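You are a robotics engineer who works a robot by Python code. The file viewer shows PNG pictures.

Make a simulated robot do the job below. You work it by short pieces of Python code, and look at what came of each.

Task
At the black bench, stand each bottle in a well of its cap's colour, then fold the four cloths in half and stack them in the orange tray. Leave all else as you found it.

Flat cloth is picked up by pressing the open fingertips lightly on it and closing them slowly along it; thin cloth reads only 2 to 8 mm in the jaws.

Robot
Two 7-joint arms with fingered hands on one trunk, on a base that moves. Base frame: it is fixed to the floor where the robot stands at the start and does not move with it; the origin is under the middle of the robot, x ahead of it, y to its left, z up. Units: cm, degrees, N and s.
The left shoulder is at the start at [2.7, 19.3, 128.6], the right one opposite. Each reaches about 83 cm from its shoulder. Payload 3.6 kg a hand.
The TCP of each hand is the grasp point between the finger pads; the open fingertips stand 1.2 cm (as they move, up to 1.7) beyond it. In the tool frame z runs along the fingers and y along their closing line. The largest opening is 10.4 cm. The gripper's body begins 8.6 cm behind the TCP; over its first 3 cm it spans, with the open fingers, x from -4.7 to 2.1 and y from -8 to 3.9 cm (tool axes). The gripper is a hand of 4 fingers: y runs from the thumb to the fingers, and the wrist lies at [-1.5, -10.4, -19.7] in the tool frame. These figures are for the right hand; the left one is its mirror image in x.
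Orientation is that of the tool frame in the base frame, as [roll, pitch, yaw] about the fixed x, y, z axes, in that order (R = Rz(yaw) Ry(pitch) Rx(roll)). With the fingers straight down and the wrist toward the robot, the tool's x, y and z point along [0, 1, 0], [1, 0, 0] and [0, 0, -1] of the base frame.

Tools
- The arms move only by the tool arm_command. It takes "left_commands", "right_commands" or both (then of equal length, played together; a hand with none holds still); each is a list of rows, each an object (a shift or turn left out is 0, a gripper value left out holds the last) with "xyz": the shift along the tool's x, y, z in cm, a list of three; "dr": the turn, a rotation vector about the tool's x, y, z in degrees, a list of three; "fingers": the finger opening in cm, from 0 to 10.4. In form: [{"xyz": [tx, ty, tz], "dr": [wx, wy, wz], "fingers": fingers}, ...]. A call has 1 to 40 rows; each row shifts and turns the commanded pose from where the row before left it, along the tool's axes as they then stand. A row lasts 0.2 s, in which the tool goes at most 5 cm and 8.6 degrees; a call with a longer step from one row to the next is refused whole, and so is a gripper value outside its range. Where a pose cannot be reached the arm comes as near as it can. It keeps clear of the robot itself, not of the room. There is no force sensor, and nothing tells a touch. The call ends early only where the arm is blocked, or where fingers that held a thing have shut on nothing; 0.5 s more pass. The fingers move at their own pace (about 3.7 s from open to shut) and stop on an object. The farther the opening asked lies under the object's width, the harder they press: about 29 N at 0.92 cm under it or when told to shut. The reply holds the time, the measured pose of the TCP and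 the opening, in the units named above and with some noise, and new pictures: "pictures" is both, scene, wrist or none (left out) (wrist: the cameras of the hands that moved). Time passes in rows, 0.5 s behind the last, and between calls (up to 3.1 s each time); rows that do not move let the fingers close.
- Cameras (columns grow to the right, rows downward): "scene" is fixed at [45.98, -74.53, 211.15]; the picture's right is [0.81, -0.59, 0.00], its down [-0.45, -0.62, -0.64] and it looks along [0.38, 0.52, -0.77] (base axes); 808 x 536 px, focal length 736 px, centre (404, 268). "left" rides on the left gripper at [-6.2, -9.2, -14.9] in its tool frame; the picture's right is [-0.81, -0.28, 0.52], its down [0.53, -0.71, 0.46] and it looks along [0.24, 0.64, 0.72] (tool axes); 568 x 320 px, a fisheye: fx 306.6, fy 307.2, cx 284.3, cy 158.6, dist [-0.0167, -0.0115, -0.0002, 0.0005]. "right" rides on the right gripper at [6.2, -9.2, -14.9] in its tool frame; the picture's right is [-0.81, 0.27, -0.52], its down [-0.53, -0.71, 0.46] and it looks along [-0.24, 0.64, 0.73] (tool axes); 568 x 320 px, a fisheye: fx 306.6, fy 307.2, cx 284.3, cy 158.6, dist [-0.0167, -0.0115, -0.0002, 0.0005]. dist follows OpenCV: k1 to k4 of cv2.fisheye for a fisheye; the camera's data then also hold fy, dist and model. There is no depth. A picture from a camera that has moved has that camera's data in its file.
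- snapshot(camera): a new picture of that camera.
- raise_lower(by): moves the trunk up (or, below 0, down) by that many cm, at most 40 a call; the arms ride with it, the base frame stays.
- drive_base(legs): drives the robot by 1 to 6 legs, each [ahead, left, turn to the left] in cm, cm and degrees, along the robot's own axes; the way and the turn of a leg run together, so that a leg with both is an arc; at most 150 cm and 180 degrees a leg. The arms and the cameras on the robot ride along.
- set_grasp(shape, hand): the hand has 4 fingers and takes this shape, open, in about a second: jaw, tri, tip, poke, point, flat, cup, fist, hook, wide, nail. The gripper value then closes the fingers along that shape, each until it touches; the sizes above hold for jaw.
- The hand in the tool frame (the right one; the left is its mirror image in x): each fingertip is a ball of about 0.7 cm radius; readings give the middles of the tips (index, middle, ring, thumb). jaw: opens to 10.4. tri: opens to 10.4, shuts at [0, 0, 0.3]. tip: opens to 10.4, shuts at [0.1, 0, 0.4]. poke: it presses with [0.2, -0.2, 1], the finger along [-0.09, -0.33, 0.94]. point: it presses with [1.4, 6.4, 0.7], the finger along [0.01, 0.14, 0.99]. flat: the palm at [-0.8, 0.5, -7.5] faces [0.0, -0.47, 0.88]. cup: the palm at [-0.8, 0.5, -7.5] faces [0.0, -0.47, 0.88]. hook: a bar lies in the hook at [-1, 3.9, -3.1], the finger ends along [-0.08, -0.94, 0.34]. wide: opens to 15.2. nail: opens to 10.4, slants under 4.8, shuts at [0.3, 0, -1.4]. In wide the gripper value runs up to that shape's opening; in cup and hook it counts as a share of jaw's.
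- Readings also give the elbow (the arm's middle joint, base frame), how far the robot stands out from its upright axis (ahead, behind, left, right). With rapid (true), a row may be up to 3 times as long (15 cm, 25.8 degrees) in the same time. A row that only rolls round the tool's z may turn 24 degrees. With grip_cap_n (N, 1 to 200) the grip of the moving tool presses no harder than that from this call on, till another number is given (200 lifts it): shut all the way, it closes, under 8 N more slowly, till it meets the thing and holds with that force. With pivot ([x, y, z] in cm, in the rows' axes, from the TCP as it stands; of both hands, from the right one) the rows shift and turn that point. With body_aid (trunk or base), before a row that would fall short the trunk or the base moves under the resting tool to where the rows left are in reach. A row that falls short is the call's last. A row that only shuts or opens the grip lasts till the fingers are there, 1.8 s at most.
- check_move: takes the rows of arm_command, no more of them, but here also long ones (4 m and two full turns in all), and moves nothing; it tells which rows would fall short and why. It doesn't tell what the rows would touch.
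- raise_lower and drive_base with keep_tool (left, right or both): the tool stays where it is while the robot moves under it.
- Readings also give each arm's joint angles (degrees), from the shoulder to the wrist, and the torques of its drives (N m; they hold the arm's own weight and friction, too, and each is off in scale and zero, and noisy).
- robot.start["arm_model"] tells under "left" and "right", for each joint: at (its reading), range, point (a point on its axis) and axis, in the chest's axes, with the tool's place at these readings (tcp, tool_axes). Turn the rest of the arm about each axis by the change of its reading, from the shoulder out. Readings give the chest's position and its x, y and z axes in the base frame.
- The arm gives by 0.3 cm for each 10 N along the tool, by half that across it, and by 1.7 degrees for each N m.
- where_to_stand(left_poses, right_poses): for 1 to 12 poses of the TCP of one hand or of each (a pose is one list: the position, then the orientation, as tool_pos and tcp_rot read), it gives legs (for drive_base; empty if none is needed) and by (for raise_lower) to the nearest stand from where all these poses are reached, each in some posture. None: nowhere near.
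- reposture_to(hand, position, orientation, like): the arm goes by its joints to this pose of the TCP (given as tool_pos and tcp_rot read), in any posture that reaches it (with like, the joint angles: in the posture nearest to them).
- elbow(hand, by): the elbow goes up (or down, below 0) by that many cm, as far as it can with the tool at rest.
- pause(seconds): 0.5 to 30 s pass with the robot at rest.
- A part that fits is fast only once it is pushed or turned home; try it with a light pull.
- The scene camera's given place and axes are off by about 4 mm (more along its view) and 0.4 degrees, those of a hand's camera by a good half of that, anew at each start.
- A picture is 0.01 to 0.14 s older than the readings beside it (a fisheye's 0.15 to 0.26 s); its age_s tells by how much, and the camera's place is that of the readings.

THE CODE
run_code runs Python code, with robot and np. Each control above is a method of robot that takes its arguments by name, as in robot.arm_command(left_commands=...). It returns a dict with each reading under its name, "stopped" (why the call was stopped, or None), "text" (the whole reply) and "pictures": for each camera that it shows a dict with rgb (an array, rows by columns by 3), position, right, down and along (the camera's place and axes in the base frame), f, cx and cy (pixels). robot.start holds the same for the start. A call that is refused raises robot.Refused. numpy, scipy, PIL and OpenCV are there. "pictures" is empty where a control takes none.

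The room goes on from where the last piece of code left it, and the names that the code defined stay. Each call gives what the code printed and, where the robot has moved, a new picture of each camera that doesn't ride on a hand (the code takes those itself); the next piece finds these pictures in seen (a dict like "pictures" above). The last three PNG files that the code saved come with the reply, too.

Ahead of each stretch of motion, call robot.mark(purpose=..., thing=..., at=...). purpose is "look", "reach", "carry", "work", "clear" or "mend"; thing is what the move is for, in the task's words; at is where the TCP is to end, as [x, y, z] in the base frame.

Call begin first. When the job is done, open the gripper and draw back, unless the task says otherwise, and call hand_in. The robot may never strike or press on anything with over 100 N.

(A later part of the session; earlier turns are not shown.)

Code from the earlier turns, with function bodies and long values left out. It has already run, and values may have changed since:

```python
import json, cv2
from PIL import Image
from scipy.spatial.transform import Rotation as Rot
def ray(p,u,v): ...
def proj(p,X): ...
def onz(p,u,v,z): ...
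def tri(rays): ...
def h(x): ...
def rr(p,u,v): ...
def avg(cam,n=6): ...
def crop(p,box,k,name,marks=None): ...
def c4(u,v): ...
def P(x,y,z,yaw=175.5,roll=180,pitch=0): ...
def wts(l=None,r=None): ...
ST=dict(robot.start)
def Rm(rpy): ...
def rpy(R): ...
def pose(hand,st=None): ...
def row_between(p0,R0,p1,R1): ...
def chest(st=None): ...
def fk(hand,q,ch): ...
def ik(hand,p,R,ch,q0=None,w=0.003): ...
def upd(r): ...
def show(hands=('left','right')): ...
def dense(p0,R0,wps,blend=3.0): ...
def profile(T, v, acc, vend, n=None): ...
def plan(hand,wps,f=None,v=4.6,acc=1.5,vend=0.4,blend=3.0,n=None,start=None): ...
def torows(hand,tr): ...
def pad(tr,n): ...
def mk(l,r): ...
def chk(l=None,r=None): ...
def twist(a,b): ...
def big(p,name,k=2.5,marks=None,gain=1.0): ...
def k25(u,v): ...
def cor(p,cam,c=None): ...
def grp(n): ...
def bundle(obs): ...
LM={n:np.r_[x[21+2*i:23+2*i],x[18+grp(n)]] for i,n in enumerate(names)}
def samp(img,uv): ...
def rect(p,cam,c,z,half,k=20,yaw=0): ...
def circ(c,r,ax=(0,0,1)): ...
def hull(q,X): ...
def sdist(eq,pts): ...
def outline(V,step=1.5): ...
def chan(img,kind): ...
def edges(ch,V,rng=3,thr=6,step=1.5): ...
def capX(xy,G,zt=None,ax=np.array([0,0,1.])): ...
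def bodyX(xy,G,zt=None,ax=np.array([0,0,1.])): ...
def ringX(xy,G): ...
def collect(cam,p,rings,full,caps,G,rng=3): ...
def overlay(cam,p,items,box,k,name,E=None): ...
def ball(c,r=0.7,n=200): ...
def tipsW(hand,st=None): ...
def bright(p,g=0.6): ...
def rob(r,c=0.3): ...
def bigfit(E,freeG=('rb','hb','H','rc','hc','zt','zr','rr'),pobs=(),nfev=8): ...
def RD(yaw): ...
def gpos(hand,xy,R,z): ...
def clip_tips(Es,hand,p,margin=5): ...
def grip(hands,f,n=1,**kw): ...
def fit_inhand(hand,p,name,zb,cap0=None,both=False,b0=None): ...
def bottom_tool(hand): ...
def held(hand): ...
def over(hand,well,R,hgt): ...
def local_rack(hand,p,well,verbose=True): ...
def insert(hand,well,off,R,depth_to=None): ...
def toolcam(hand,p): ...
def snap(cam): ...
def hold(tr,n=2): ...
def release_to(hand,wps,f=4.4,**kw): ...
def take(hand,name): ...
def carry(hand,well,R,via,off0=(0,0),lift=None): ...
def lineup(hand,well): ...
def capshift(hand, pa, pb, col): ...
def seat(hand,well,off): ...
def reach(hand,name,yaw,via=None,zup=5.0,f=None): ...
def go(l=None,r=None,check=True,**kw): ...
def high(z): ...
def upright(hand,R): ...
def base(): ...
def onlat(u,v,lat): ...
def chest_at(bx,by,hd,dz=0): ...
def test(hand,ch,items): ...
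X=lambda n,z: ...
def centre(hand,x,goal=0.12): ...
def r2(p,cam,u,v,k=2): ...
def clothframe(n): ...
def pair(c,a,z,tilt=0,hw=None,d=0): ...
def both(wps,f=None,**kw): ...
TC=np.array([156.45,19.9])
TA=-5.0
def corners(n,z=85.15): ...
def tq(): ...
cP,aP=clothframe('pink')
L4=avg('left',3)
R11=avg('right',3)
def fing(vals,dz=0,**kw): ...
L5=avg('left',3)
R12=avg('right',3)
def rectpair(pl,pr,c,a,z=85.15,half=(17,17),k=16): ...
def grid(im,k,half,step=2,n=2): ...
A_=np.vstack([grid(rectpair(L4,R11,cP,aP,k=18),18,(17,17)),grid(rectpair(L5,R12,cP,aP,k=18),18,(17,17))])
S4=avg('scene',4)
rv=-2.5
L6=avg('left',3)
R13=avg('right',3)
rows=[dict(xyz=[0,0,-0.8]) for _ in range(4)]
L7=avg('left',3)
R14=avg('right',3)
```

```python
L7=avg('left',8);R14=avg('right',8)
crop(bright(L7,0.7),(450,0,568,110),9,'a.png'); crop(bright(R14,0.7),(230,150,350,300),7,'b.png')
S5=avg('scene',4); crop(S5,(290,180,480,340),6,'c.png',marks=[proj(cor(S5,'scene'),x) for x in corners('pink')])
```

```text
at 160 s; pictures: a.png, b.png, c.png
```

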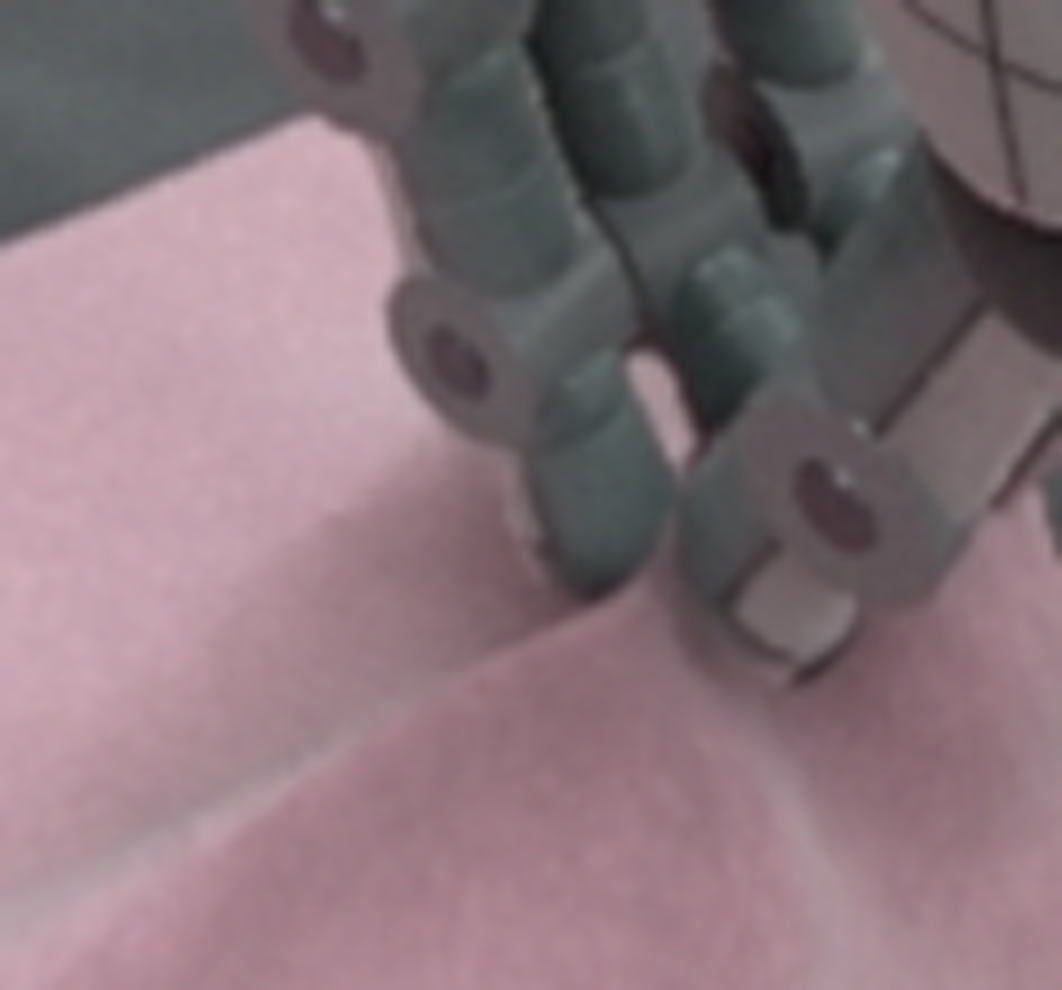

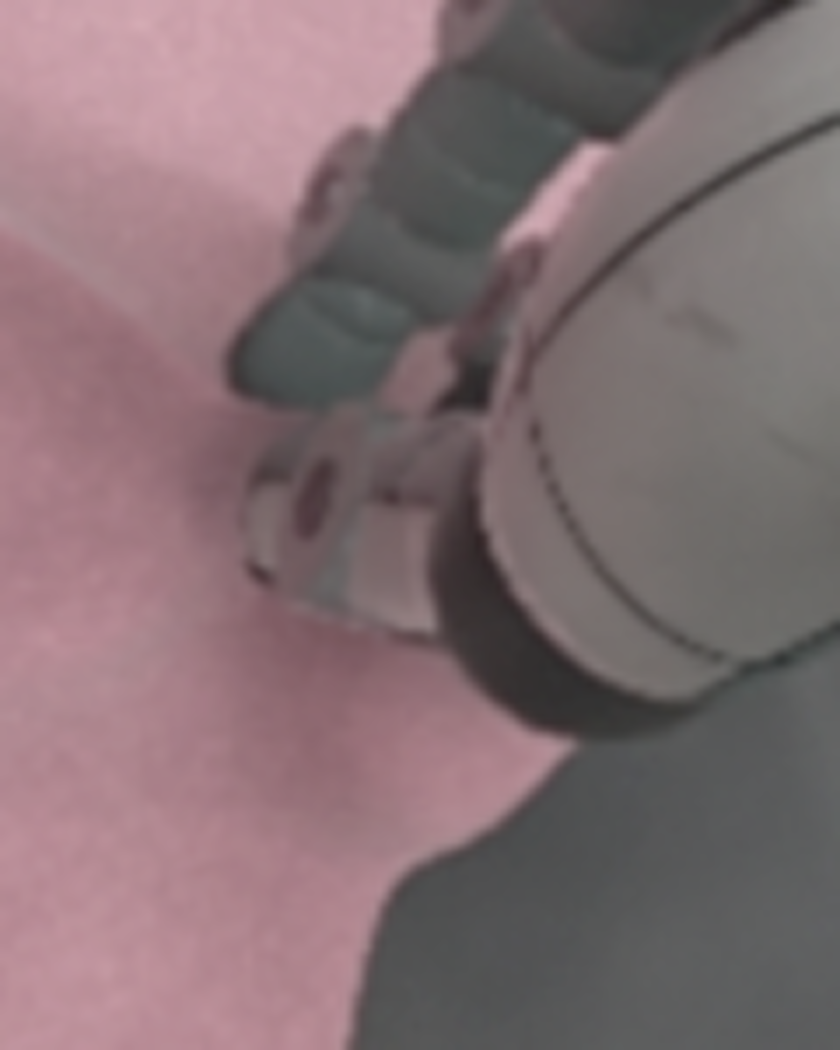

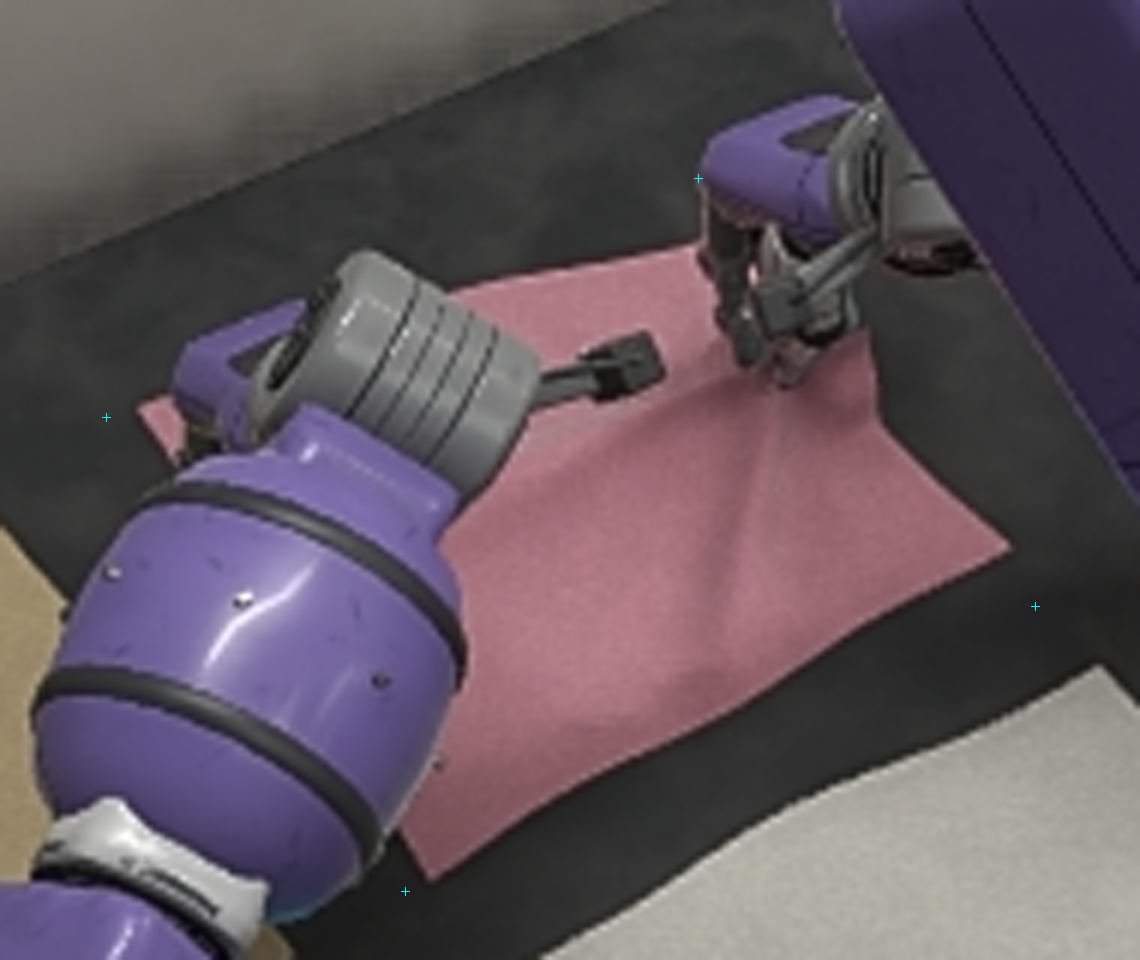

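```python
qs=cor(S5,'scene')
def c6(u,v): return (290+(u+.5)/6-.5,180+(v+.5)/6-.5)
fl=onz(qs,*c6(135,408),85.15); nl=onz(qs,*c6(431,884),85.15); print(fl,nl,onz(qs,*c6(106,417),85.15),LM['pink0'])
print('kink',np.linalg.norm(onz(qs,*c6(1012,547),85.15)-onz(qs,*c6(880,420),85.15)))
mid=(fl+nl)/2; ex=np.array([np.cos(np.radians(aP)),np.sin(np.radians(aP)),0])
tgt=mid+3.5*ex; print(tgt,ST['left_tool_pos'])
robot.mark(purpose='mend',thing='pink cloth',at=[tgt[0],tgt[1],86.2])
R=pair(cP,aP,0,0)[0][1]; p,R0_=pose('left')
tr=[[p,R0_,6.6]]+[[np.r_[tgt[:2],z],R,None] for z in [88.3,87.3,86.7,86.3,86.05]]
go(l=tr,check=False); tq()
def fing1(hand,vals,dz=0,**kw):
    rows=[dict(fingers=float(v),xyz=[0,0,dz if i==0 else 0]) for i,v in enumerate(vals)]
    o=upd(robot.arm_command(**{hand+'_commands':rows},**kw)); print('w',ST['left_gripper_width'],ST['right_gripper_width'],ST['time_s']); tq(); return o
La=avg('left',3);Ra=avg('right',3)
fing1('left',[6.2,5.8,5.4,5.0,4.6,4.2,3.8])
Lb=avg('left',3);Rb_=avg('right',3); big(Lb,'a.png',2);big(Rb_,'b.png',2)
Image.fromarray(np.vstack([grid(rectpair(La,Ra,cP,aP,k=18),18,(17,17)),grid(rectpair(Lb,Rb_,cP,aP,k=18),18,(17,17))])).save('c.png')
```

```text
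[96.14 28.33 85.15] [92.66  3.29 85.15] [95.01 28.59 85.15] [95.  28.6 85.2]
kink 7.858366665725559
[97.87 15.38 85.15] [96.86, 15.61, 89.08]
left rows 6 err [0.04 0.01 0.17] 0.46 w 6.79
  left z 86.22 tq [14.29, 0.43, 5.43, 3.14, -0.32, 0.35, 0.07] tips [[-0.65, 3.94, 0.47], [1.09, 3.98, 0.44], [2.71, 4.13, 0.04], [0.08, -4.17, 0.35]]
  right z 89.11 tq [15.53, 1.18, 6.76, 2.7, -0.65, 0.3, 0.22] tips [[0.63, 0.73, 0.44], [-1.08, 0.4, 0.32], [-2.71, 0.08, 0.03], [0.11, -0.52, 0.12]]
w 2.74 0.05 166.2
  left z 86.15 tq [14.8, 0.46, 4.95, 3.63, 0.04, -0.05, 0.07] tips [[-0.65, 1.89, 0.26], [1.04, 2.07, 0.23], [2.73, 1.83, 0.01], [-0.14, -1.23, 0.11]]
  right z 89.1 tq [15.64, 1.33, 6.67, 2.71, -0.64, 0.31, 0.2] tips [[0.63, 0.73, 0.44], [-1.08, 0.4, 0.32], [-2.84, -0.05, 0.0], [0.11, -0.52, 0.12]]
at 167 s; pictures: scene, a.png, b.png, c.png
```

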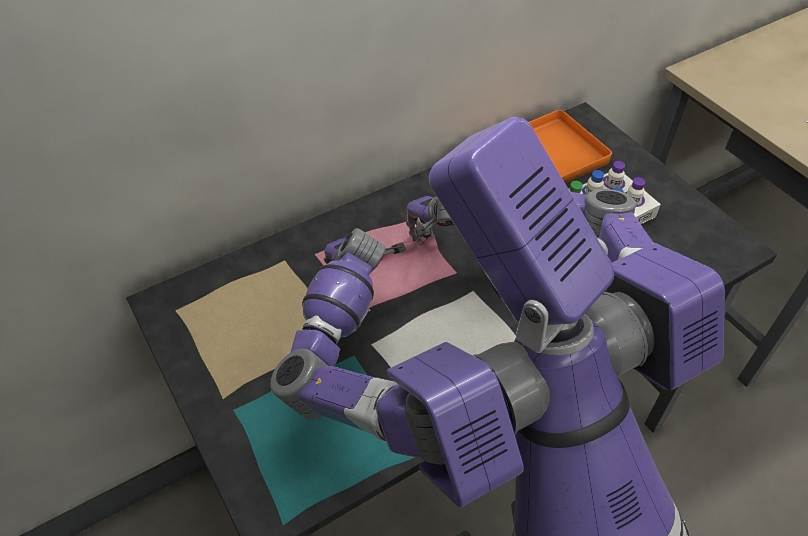

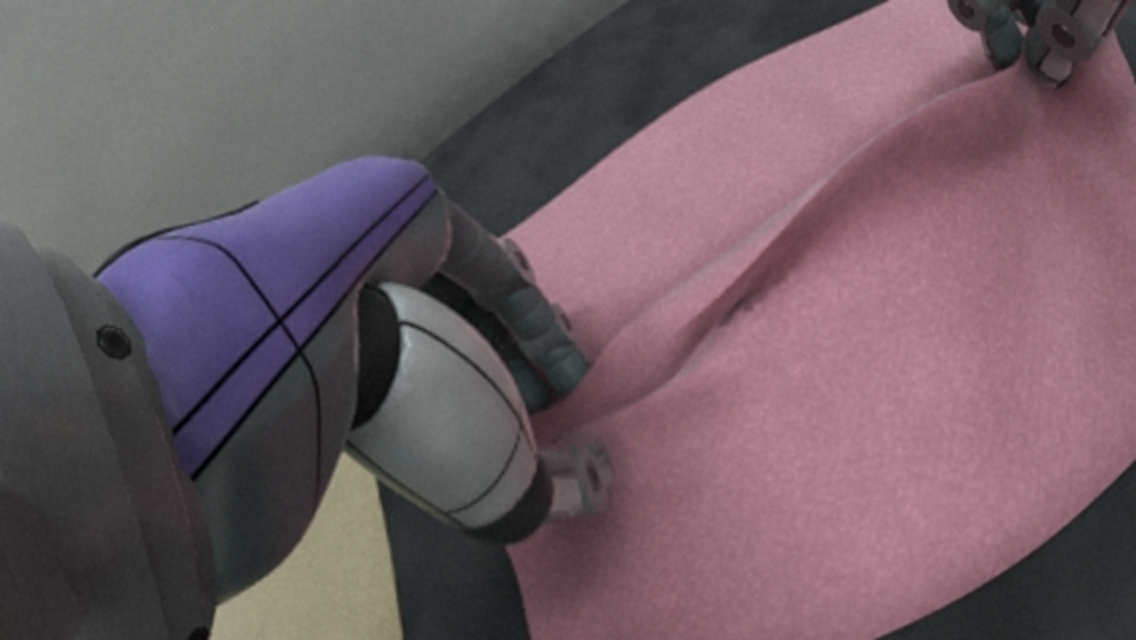

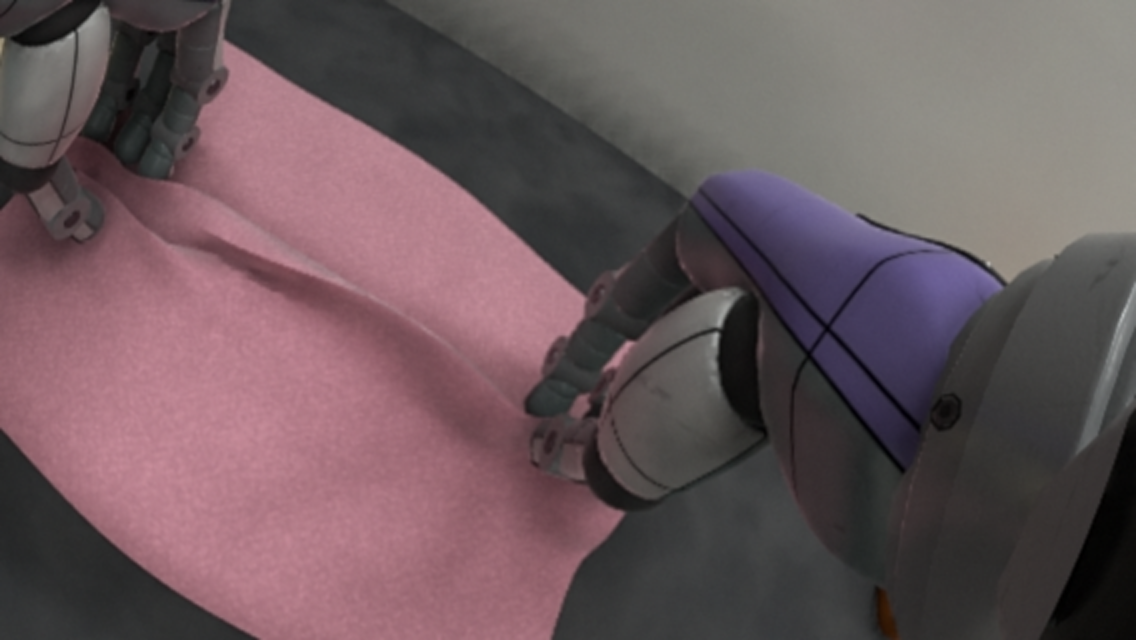

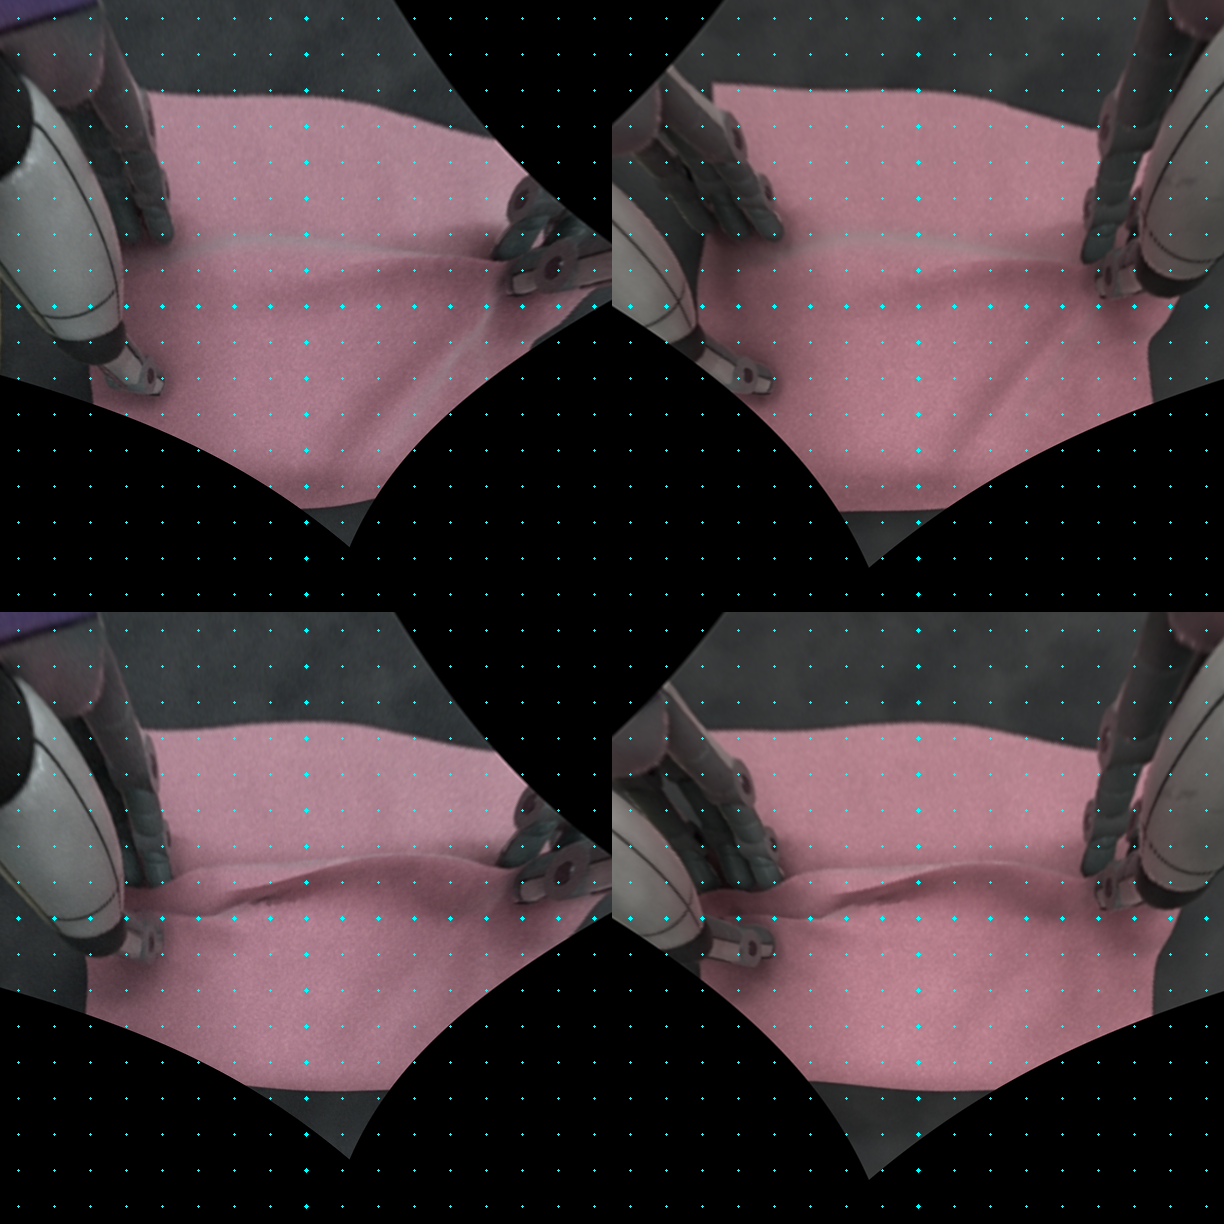

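```python
fing1('left',[2.2,1.7,1.3,0,0,0])
pl,Rl=pose('left'); pr,Rr=pose('right')
robot.mark(purpose='work',thing='pink cloth',at=[106.7,14.4,101])
l=[[np.r_[pl[:2],z],Rl,None] for z in[86.8,87.7,88.8,90,91.3,92.3,92.8]]
r=[[np.r_[pr[:2],z],Rr,None] for z in[89.1,89.2,89.7,90.6,91.8,92.8,93.3]]
go(hold(l,1),hold(r,1),check=False); tq()
Lb=avg('left',3);Rb_=avg('right',3); big(Lb,'a.png',2);big(Rb_,'b.png',2)
```

```text
w 0.9 0.05 168.3
  left z 86.2 tq [14.54, 1.13, 4.87, 3.37, -0.12, -0.12, 0.04] tips [[-0.53, 1.12, 0.28], [1.08, 0.99, 0.31], [2.69, 0.8, 0.07], [-0.06, -0.4, -0.01]]
  right z 89.09 tq [15.5, 1.24, 6.83, 2.92, -0.63, 0.29, 0.16] tips [[0.63, 0.73, 0.44], [-1.08, 0.4, 0.32], [-2.84, -0.05, 0.0], [0.11, -0.52, 0.12]]
left rows 8 err [-0.11  0.   -0.12] 0.14 w 0.52
right rows 8 err [-0.01 -0.04  0.02] 0.0 w 0.05
  left z 92.68 tq [16.12, 1.39, 6.19, 3.55, -0.44, 0.4, 0.11] tips [[-0.56, 1.17, 0.38], [1.09, 0.82, 0.29], [2.75, 0.51, -0.02], [-0.13, -0.23, 0.17]]
  right z 93.32 tq [16.33, 0.82, 7.37, 2.5, -0.51, 0.23, 0.2] tips [[0.63, 0.73, 0.44], [-1.08, 0.4, 0.32], [-2.84, -0.05, 0.0], [0.11, -0.52, 0.12]]
at 171 s; pictures: scene, a.png, b.png
```

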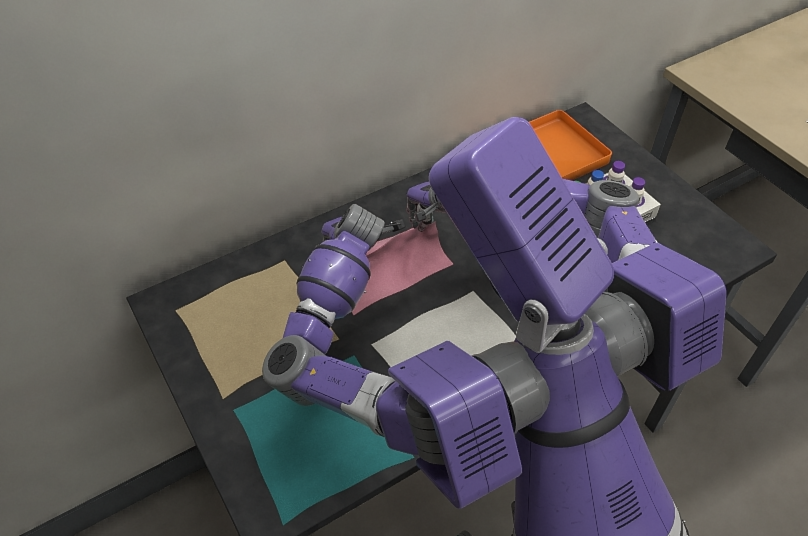

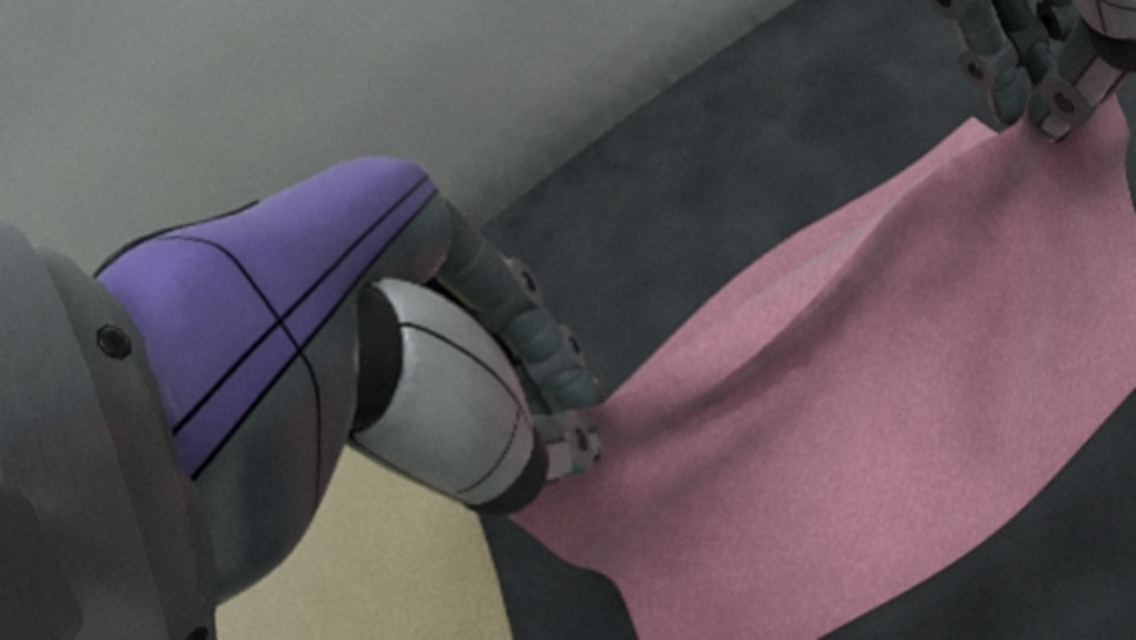

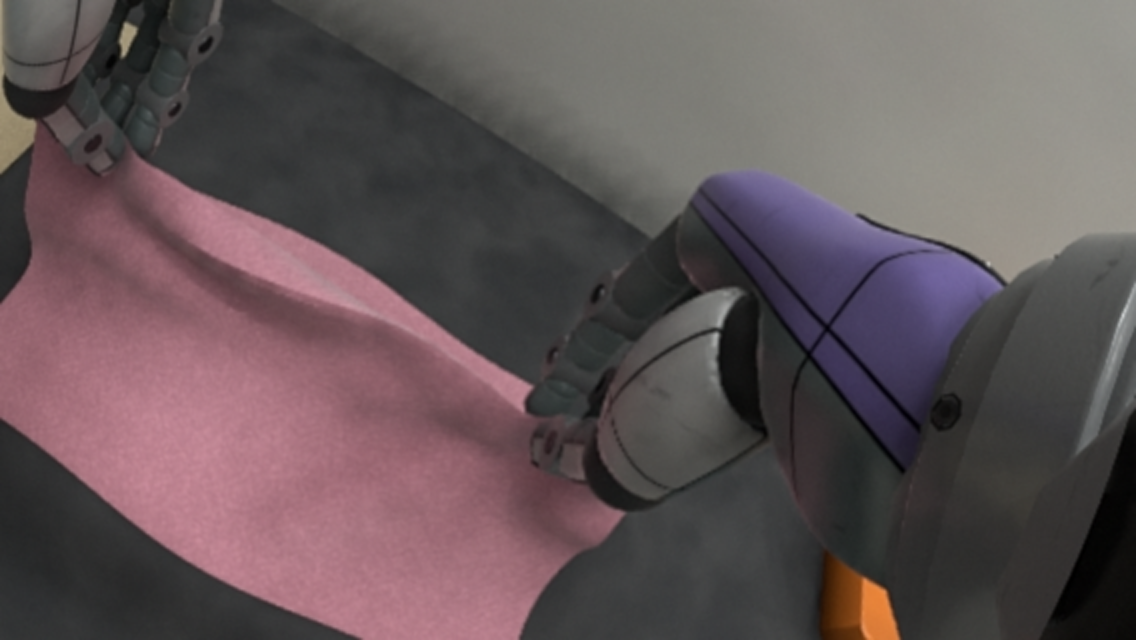

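```python
pl,Rl=pose('left'); pr,Rr=pose('right'); print(np.linalg.norm(pl-pr))
cm=(pl+pr)[:2]/2
l,r=both([pair(cm,aP,103,8,hw=9.1)],v=2.2,acc=0.8)
go(hold(l,2),hold(r,2)); show()
Lb=avg('left',3);Rb_=avg('right',3); big(Lb,'a.png',2);big(Rb_,'b.png',2)
S5=avg('scene',4); crop(S5,(290,160,480,320),6,'c.png')
```

```text
17.856365811665043
check: ['every row is in reach']
left rows 10 err [ 0.   -0.01 -0.08] 0.34 w 0.54
right rows 10 err [0.01 0.03 0.04] 0.29 w 0.05
left [97.66, 15.42, 102.92] [172.2, 0.2, 172.7] w 0.54 q [91.6, 28.8, -54.9, 101.1, 33.9, -89.7, 52.6] el [70.9, -9.5, 109.6]
right [115.72, 13.21, 103.04] [172.2, -0.2, 172.8] w 0.05 q [103.2, 35.2, -70.9, 101.6, 42.6, -82.1, 61.9] el [137.6, -17.7, 114.8]
t 173.1 base [98.92, -46.27, 82.9] chest [99.37, -41.71, 120.55] [0.1094, 0.8947, -0.433] [-42.8, 10.8] [66.0, 26.0, 40.0, 42.0]
at 176 s; pictures: scene, a.png, b.png, c.png
```

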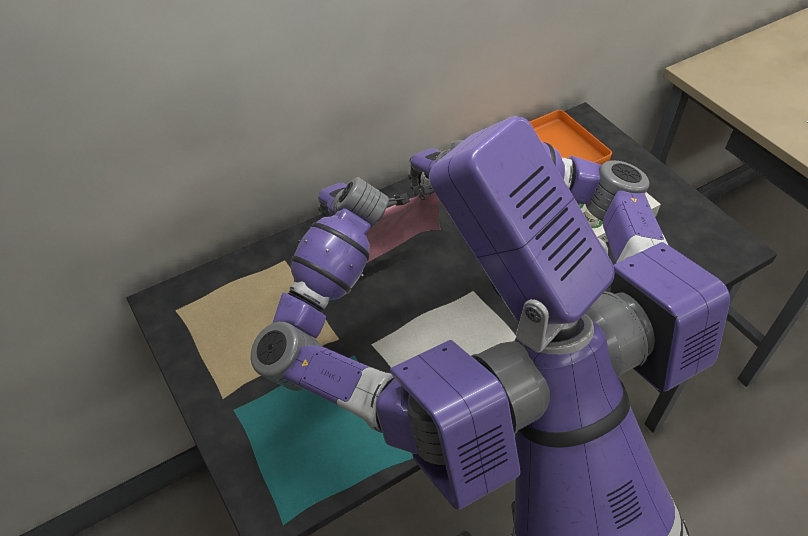

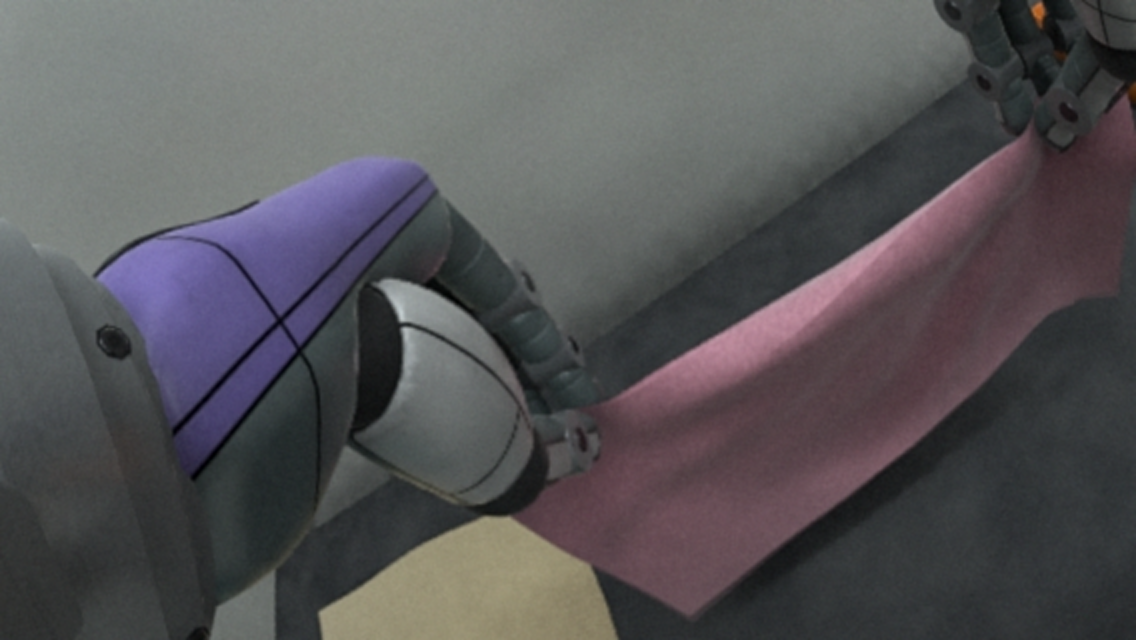

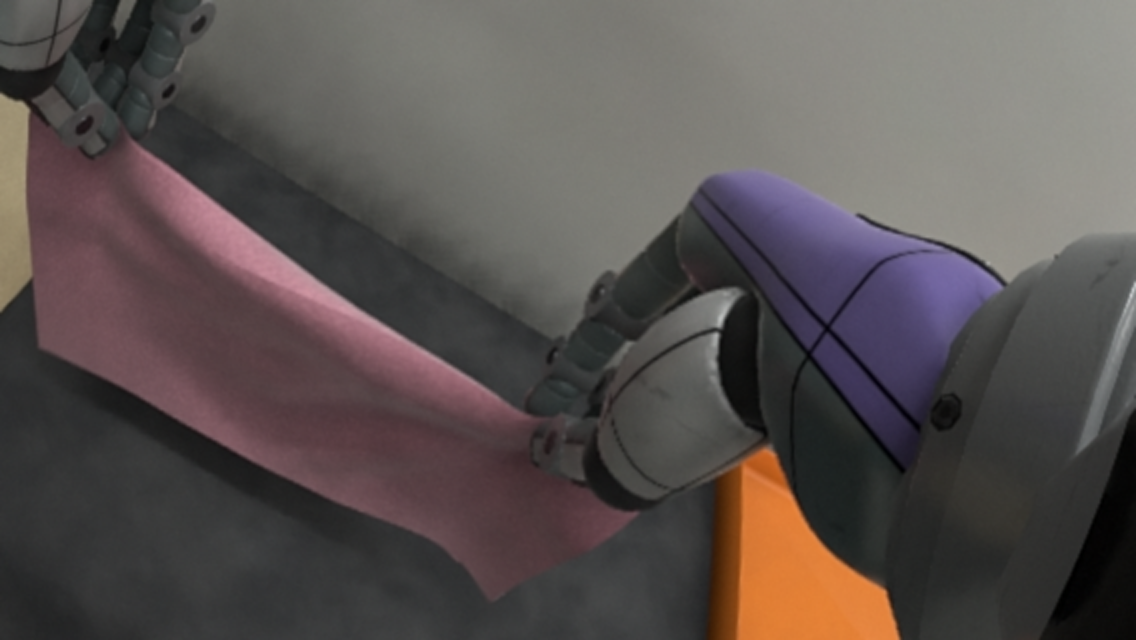

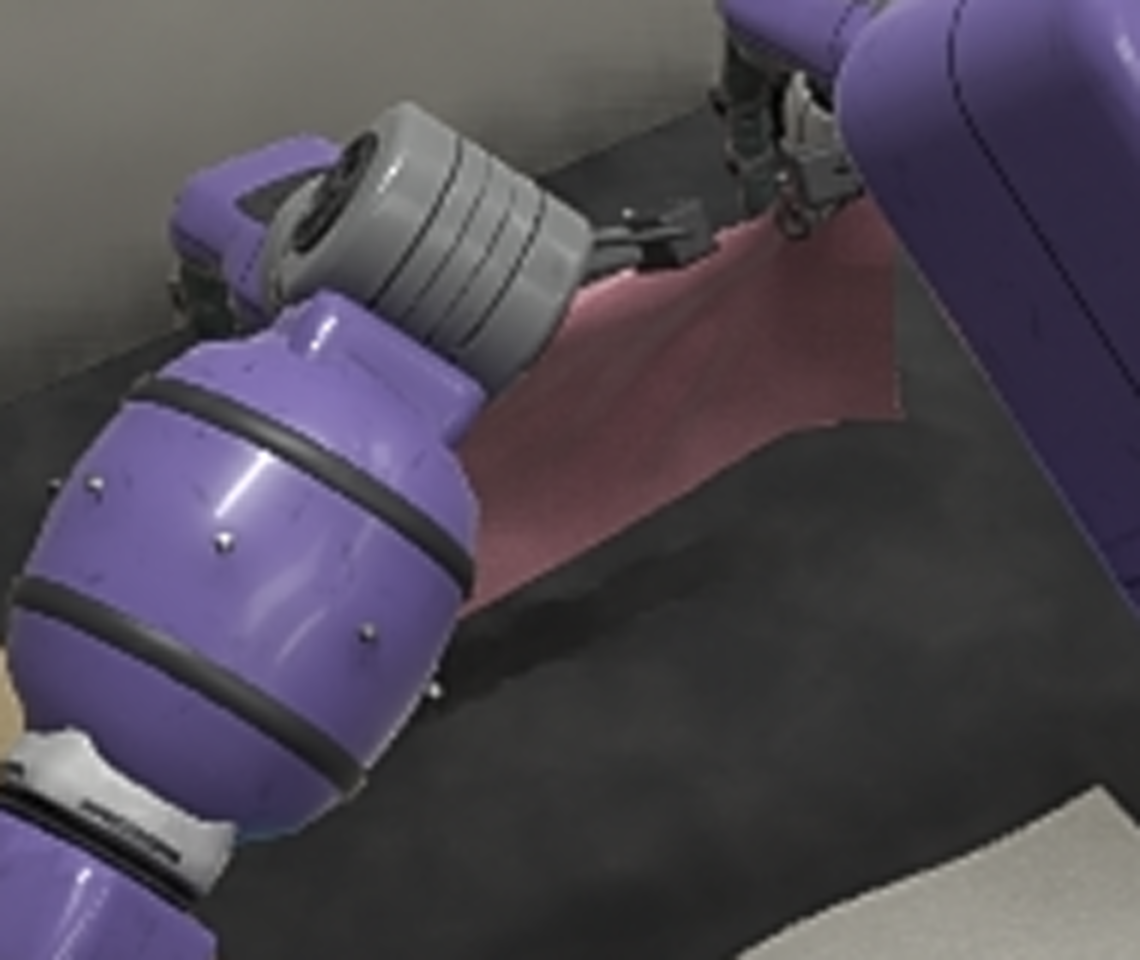

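```python
def t2(ul,ur,pl_=None,pr_=None): return tri([r2(pl_ or Lb,'left',*ul),r2(pr_ or Rb_,'right',*ur)])
def loc(X,c,a):
    ex=np.array([np.cos(np.radians(a)),np.sin(np.radians(a))]); ey=np.array([-ex[1],ex[0]]); d=np.array(X[:2])-c[:2]
    return np.array([d@ex,d@ey,X[2]])
for n,(ul,ur) in dict(NL=((692,620),(39,346)),NR=((1117,293),(492,602)),kink=((1050,316),(436,542))).items():
    X_,e=t2(ul,ur); print(n,loc(X_,cm,aP),e)
print([loc(t,cm,aP) for t in tipsW('left')],[loc(t,cm,aP) for t in tipsW('right')])
```

```text
NL [-12.06  -2.35  88.88] [0.08, 0.08]
NR [13.59 -1.22 90.31] [0.01, 0.01]
kink [10.08  0.54 89.78] [0.06, 0.06]
[array([ -8.52,   1.14, 102.65]), array([-10.18,   0.84, 102.74]), array([-11.84,   0.5 , 103.  ]), array([ -8.91,  -0.23, 102.93])] [array([  8.47,   0.82, 102.71]), array([ 10.18,   0.47, 102.77]), array([ 11.94,  -0.02, 103.02]), array([  8.99,  -0.47, 102.85])]
at 176 s; pictures: none, as the robot has not moved
```

```python
bo,bR=base(); hd=ST['robot x, y, heading'][2]
robot.mark(purpose='carry',thing='pink cloth',at=[156,14,87])
c=(bo+bR@np.array([71,0.7,0]))[:2]
l,r=both([pair(c,hd-90,104.3,12,hw=9.1)],v=3,acc=0.8)
go(l,r)
STAND_T=[150.35,-49.83,85]
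o=upd(robot.drive_base(legs=[twist(ST['robot x, y, heading'],STAND_T)])); show()
Lb=avg('left',3);Rb_=avg('right',3); big(Lb,'a.png',2);big(Rb_,'b.png',2)
```

```text
check: ['every row is in reach']
left rows 7 err [-0.    0.02  0.1 ] 0.1 w 0.54
right rows 7 err [-0.01 -0.01  0.  ] 0.33 w 0.05
left [147.22, 21.85, 104.33] [168.1, 0.0, 174.9] w 0.54 q [98.1, 21.2, -55.7, 75.3, 32.4, -74.7, 42.6] el [125.5, -12.0, 112.2]
right [165.35, 20.18, 104.28] [167.7, 0.1, 174.9] w 0.05 q [106.8, 24.2, -72.0, 75.5, 40.7, -69.2, 52.1] el [183.1, -16.8, 116.1]
t 183.2 base [150.8, -49.44, 85.0] chest [150.92, -45.2, 120.57] [0.0789, 0.898, -0.4328] [-42.9, 10.7] [75.0, 26.0, 36.0, 37.0]
at 184 s; pictures: scene, a.png, b.png
```

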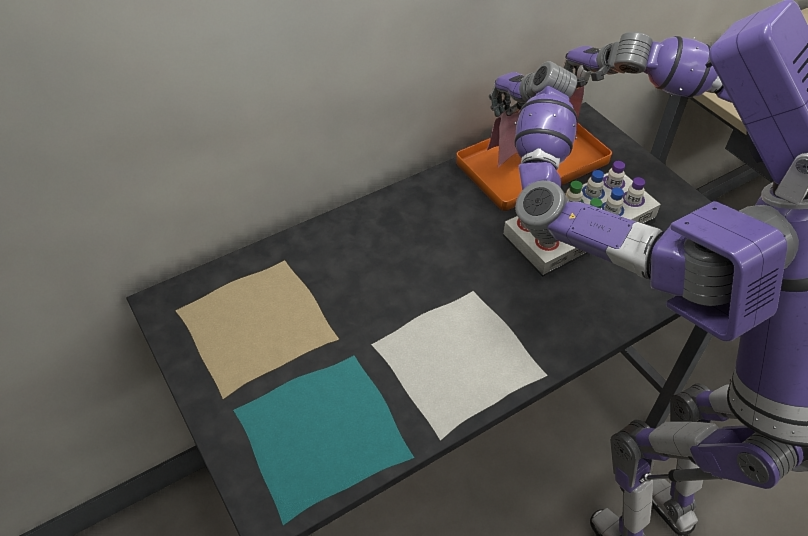

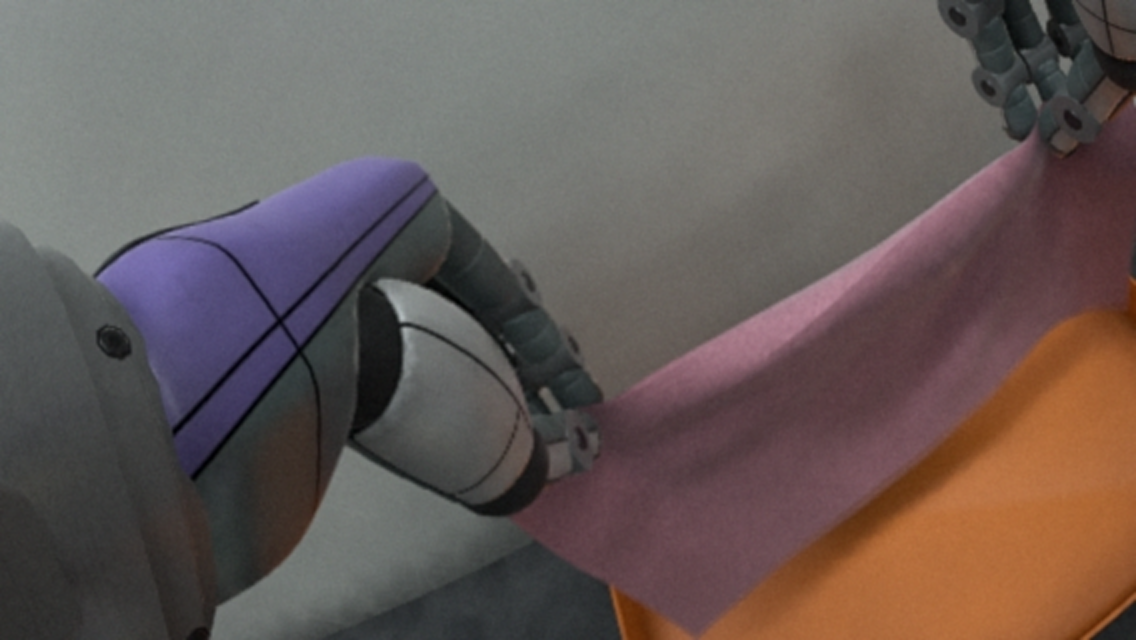

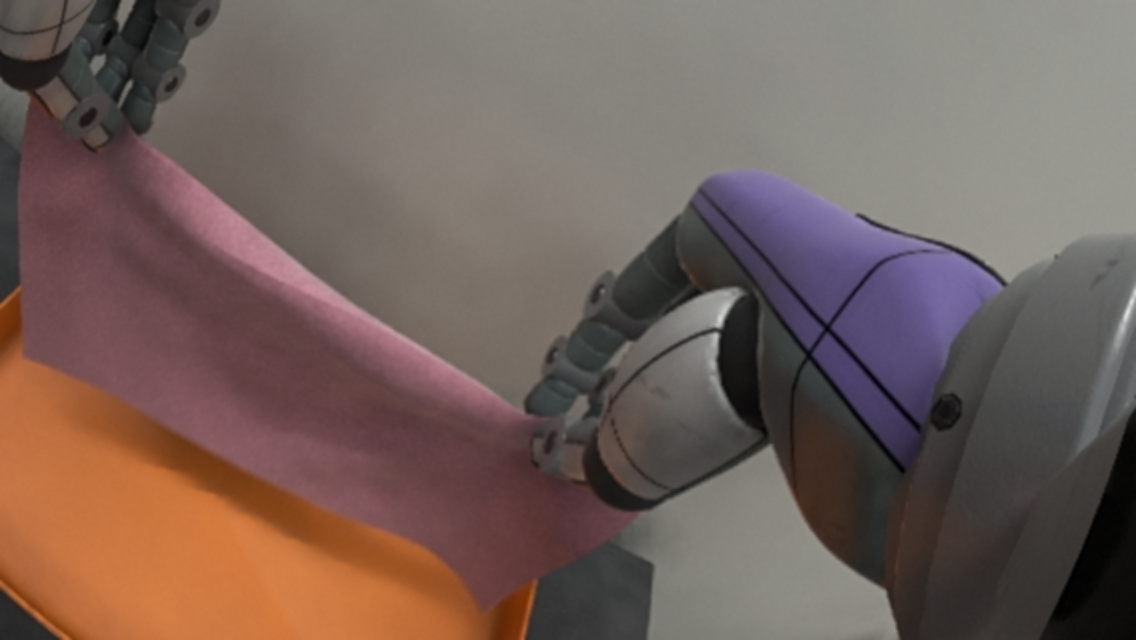

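```python
S6=avg('scene',6); crop(bright(S6,0.8),(450,50,620,210),7,'a.png')
pl,Rl=pose('left'); pr,Rr=pose('right'); print(loc(pl,TC,TA),loc(pr,TC,TA))
for n,(ul,ur) in dict(NL=((698,638),(23,356)),kink=((1075,316),(427,550))).items():
    X_,e=t2(ul,ur); print(n,loc(X_,TC,TA),e)
```

```text
[ -9.36   1.14 104.33] [  8.84   1.05 104.28]
NL [-12.16  -1.44  90.59] [0.03, 0.03]
kink [ 8.42 -0.43 95.64] [0.08, 0.08]
at 184 s; pictures: a.png
```

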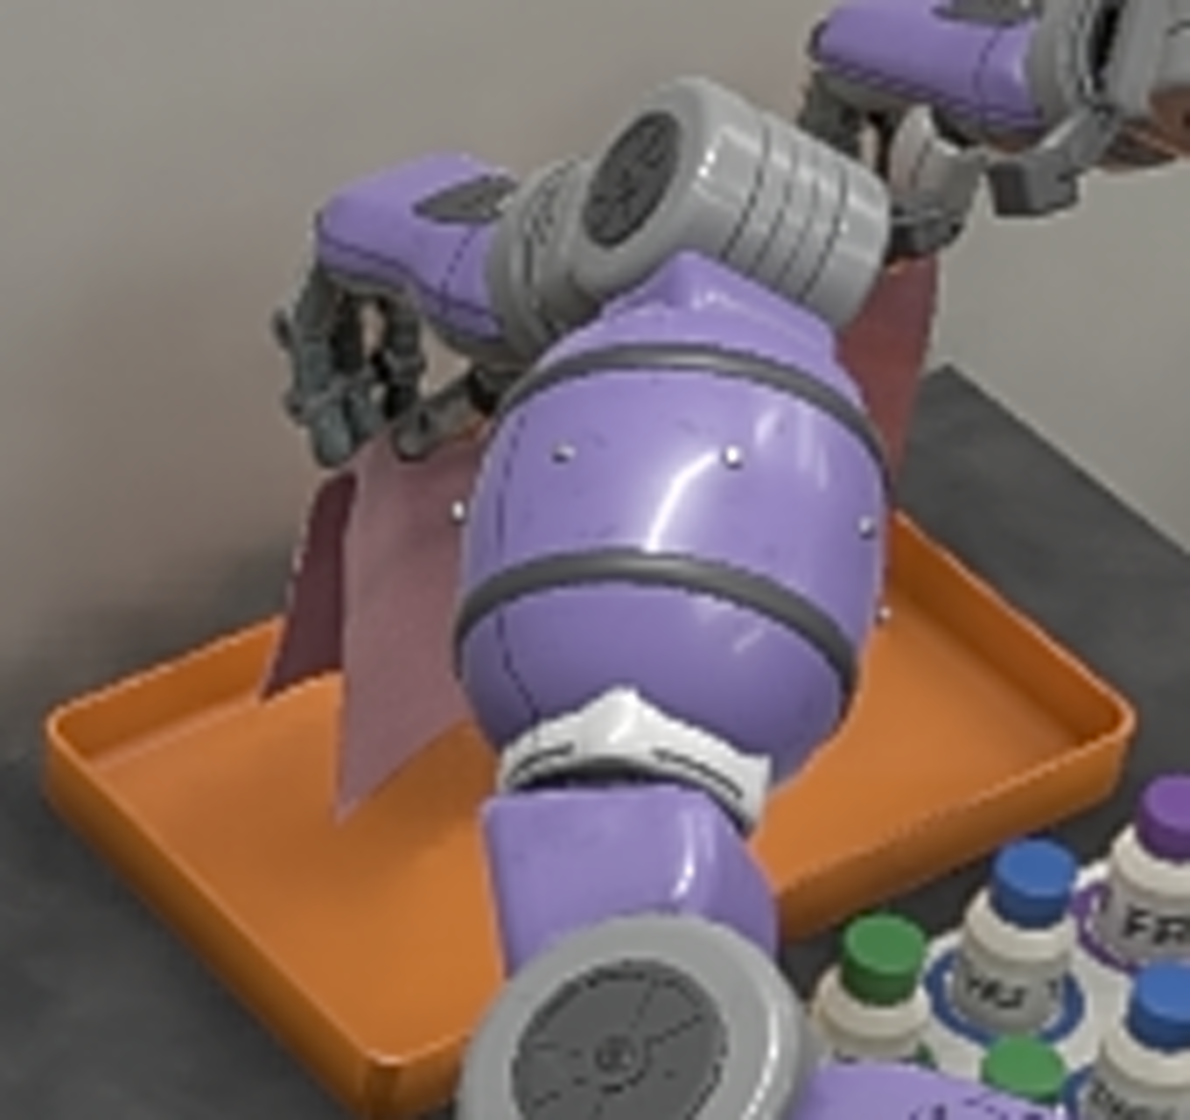

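```python
def onx(q,u,v,xl,c=TC,a=TA):
    o,d=ray(q,u,v); ol=loc(o,c,a); dl=loc(o+d,c,a)-ol; return ol+dl*(xl-ol[0])/dl[0]
qs=cor(S6,'scene')
def c7(u,v): return (450+(u+.5)/7-.5,50+(v+.5)/7-.5)
for n,uv in dict(NL=(336,827),FL=(258,702),top=(352,470)).items(): print(n,[onx(qs,*c7(*uv),xl) for xl in(-12.8,-12.2,-11.5)])
```

```text
NL [array([-12.8 ,  -1.82,  90.67]), array([-12.2 ,  -1.13,  89.85]), array([-11.5 ,  -0.33,  88.91])]
FL [array([-12.8 ,   3.07,  92.68]), array([-12.2 ,   3.79,  91.88]), array([-11.5 ,   4.63,  90.95])]
top [array([-12.8 ,  -0.34, 105.  ]), array([-12.2 ,   0.36, 104.28]), array([-11.5 ,   1.17, 103.45])]
at 184 s; pictures: none, as the robot has not moved
```

```python
def traypose(d,z,tilt,dzl=0,hw=9.1,dx=0):
    c=TC+dx*np.array([np.cos(np.radians(TA)),np.sin(np.radians(TA))])
    Lp,Rp=pair(c,TA,z,tilt,hw=hw,d=d); return (Lp[0]+[0,0,dzl],Lp[1]),Rp
DX=-0.6
l,r=both([traypose(7.5,102.3,12,0.8,dx=DX),traypose(7.5,100.0,12,0.8,dx=DX)],v=2,acc=0.7,blend=2)
arc=[(6.6,98.9,12,.8),(5.2,98.1,11.5,.8),(3.4,97.1,11,.7),(0.6,95.0,9,.6),(-2.6,91.9,7,.4)]
l2,r2_=[plan(hd,[traypose(*a,dx=DX)[i] for a in arc],start=(tr[-1][0],tr[-1][1]),n=10,blend=1,v=1.6) for i,(hd,tr) in enumerate([('left',l),('right',r)])]
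go(hold(l,1)+l2,hold(r,1)+r2_); show()
Lb=avg('left',3);Rb_=avg('right',3); big(Lb,'a.png',2);big(Rb_,'b.png',2)
S6=avg('scene',4); crop(bright(S6,0.8),(450,70,620,220),6,'c.png')
```

```text
check: ['every row is in reach']
left rows 19 err [ 0.05 -0.07 -0.  ] 0.14 w 0.54
right rows 19 err [ 0.03 -0.06 -0.04] 0.1 w 0.05
left [146.61, 18.09, 92.3] [173.0, 0.1, 175.1] w 0.54 q [85.5, 24.4, -58.2, 80.4, 27.9, -70.3, 47.7] el [123.7, -14.7, 106.3]
right [164.72, 16.51, 91.86] [172.9, 0.0, 175.0] w 0.05 q [94.9, 25.8, -74.7, 79.2, 34.5, -65.4, 58.0] el [183.7, -18.5, 110.1]
t 188.4 base [150.82, -49.44, 85.0] chest [150.97, -45.24, 120.59] [0.0788, 0.8983, -0.4322] [-42.9, 10.7] [72.0, 26.0, 38.0, 38.0]
at 191 s; pictures: scene, a.png, b.png, c.png
```

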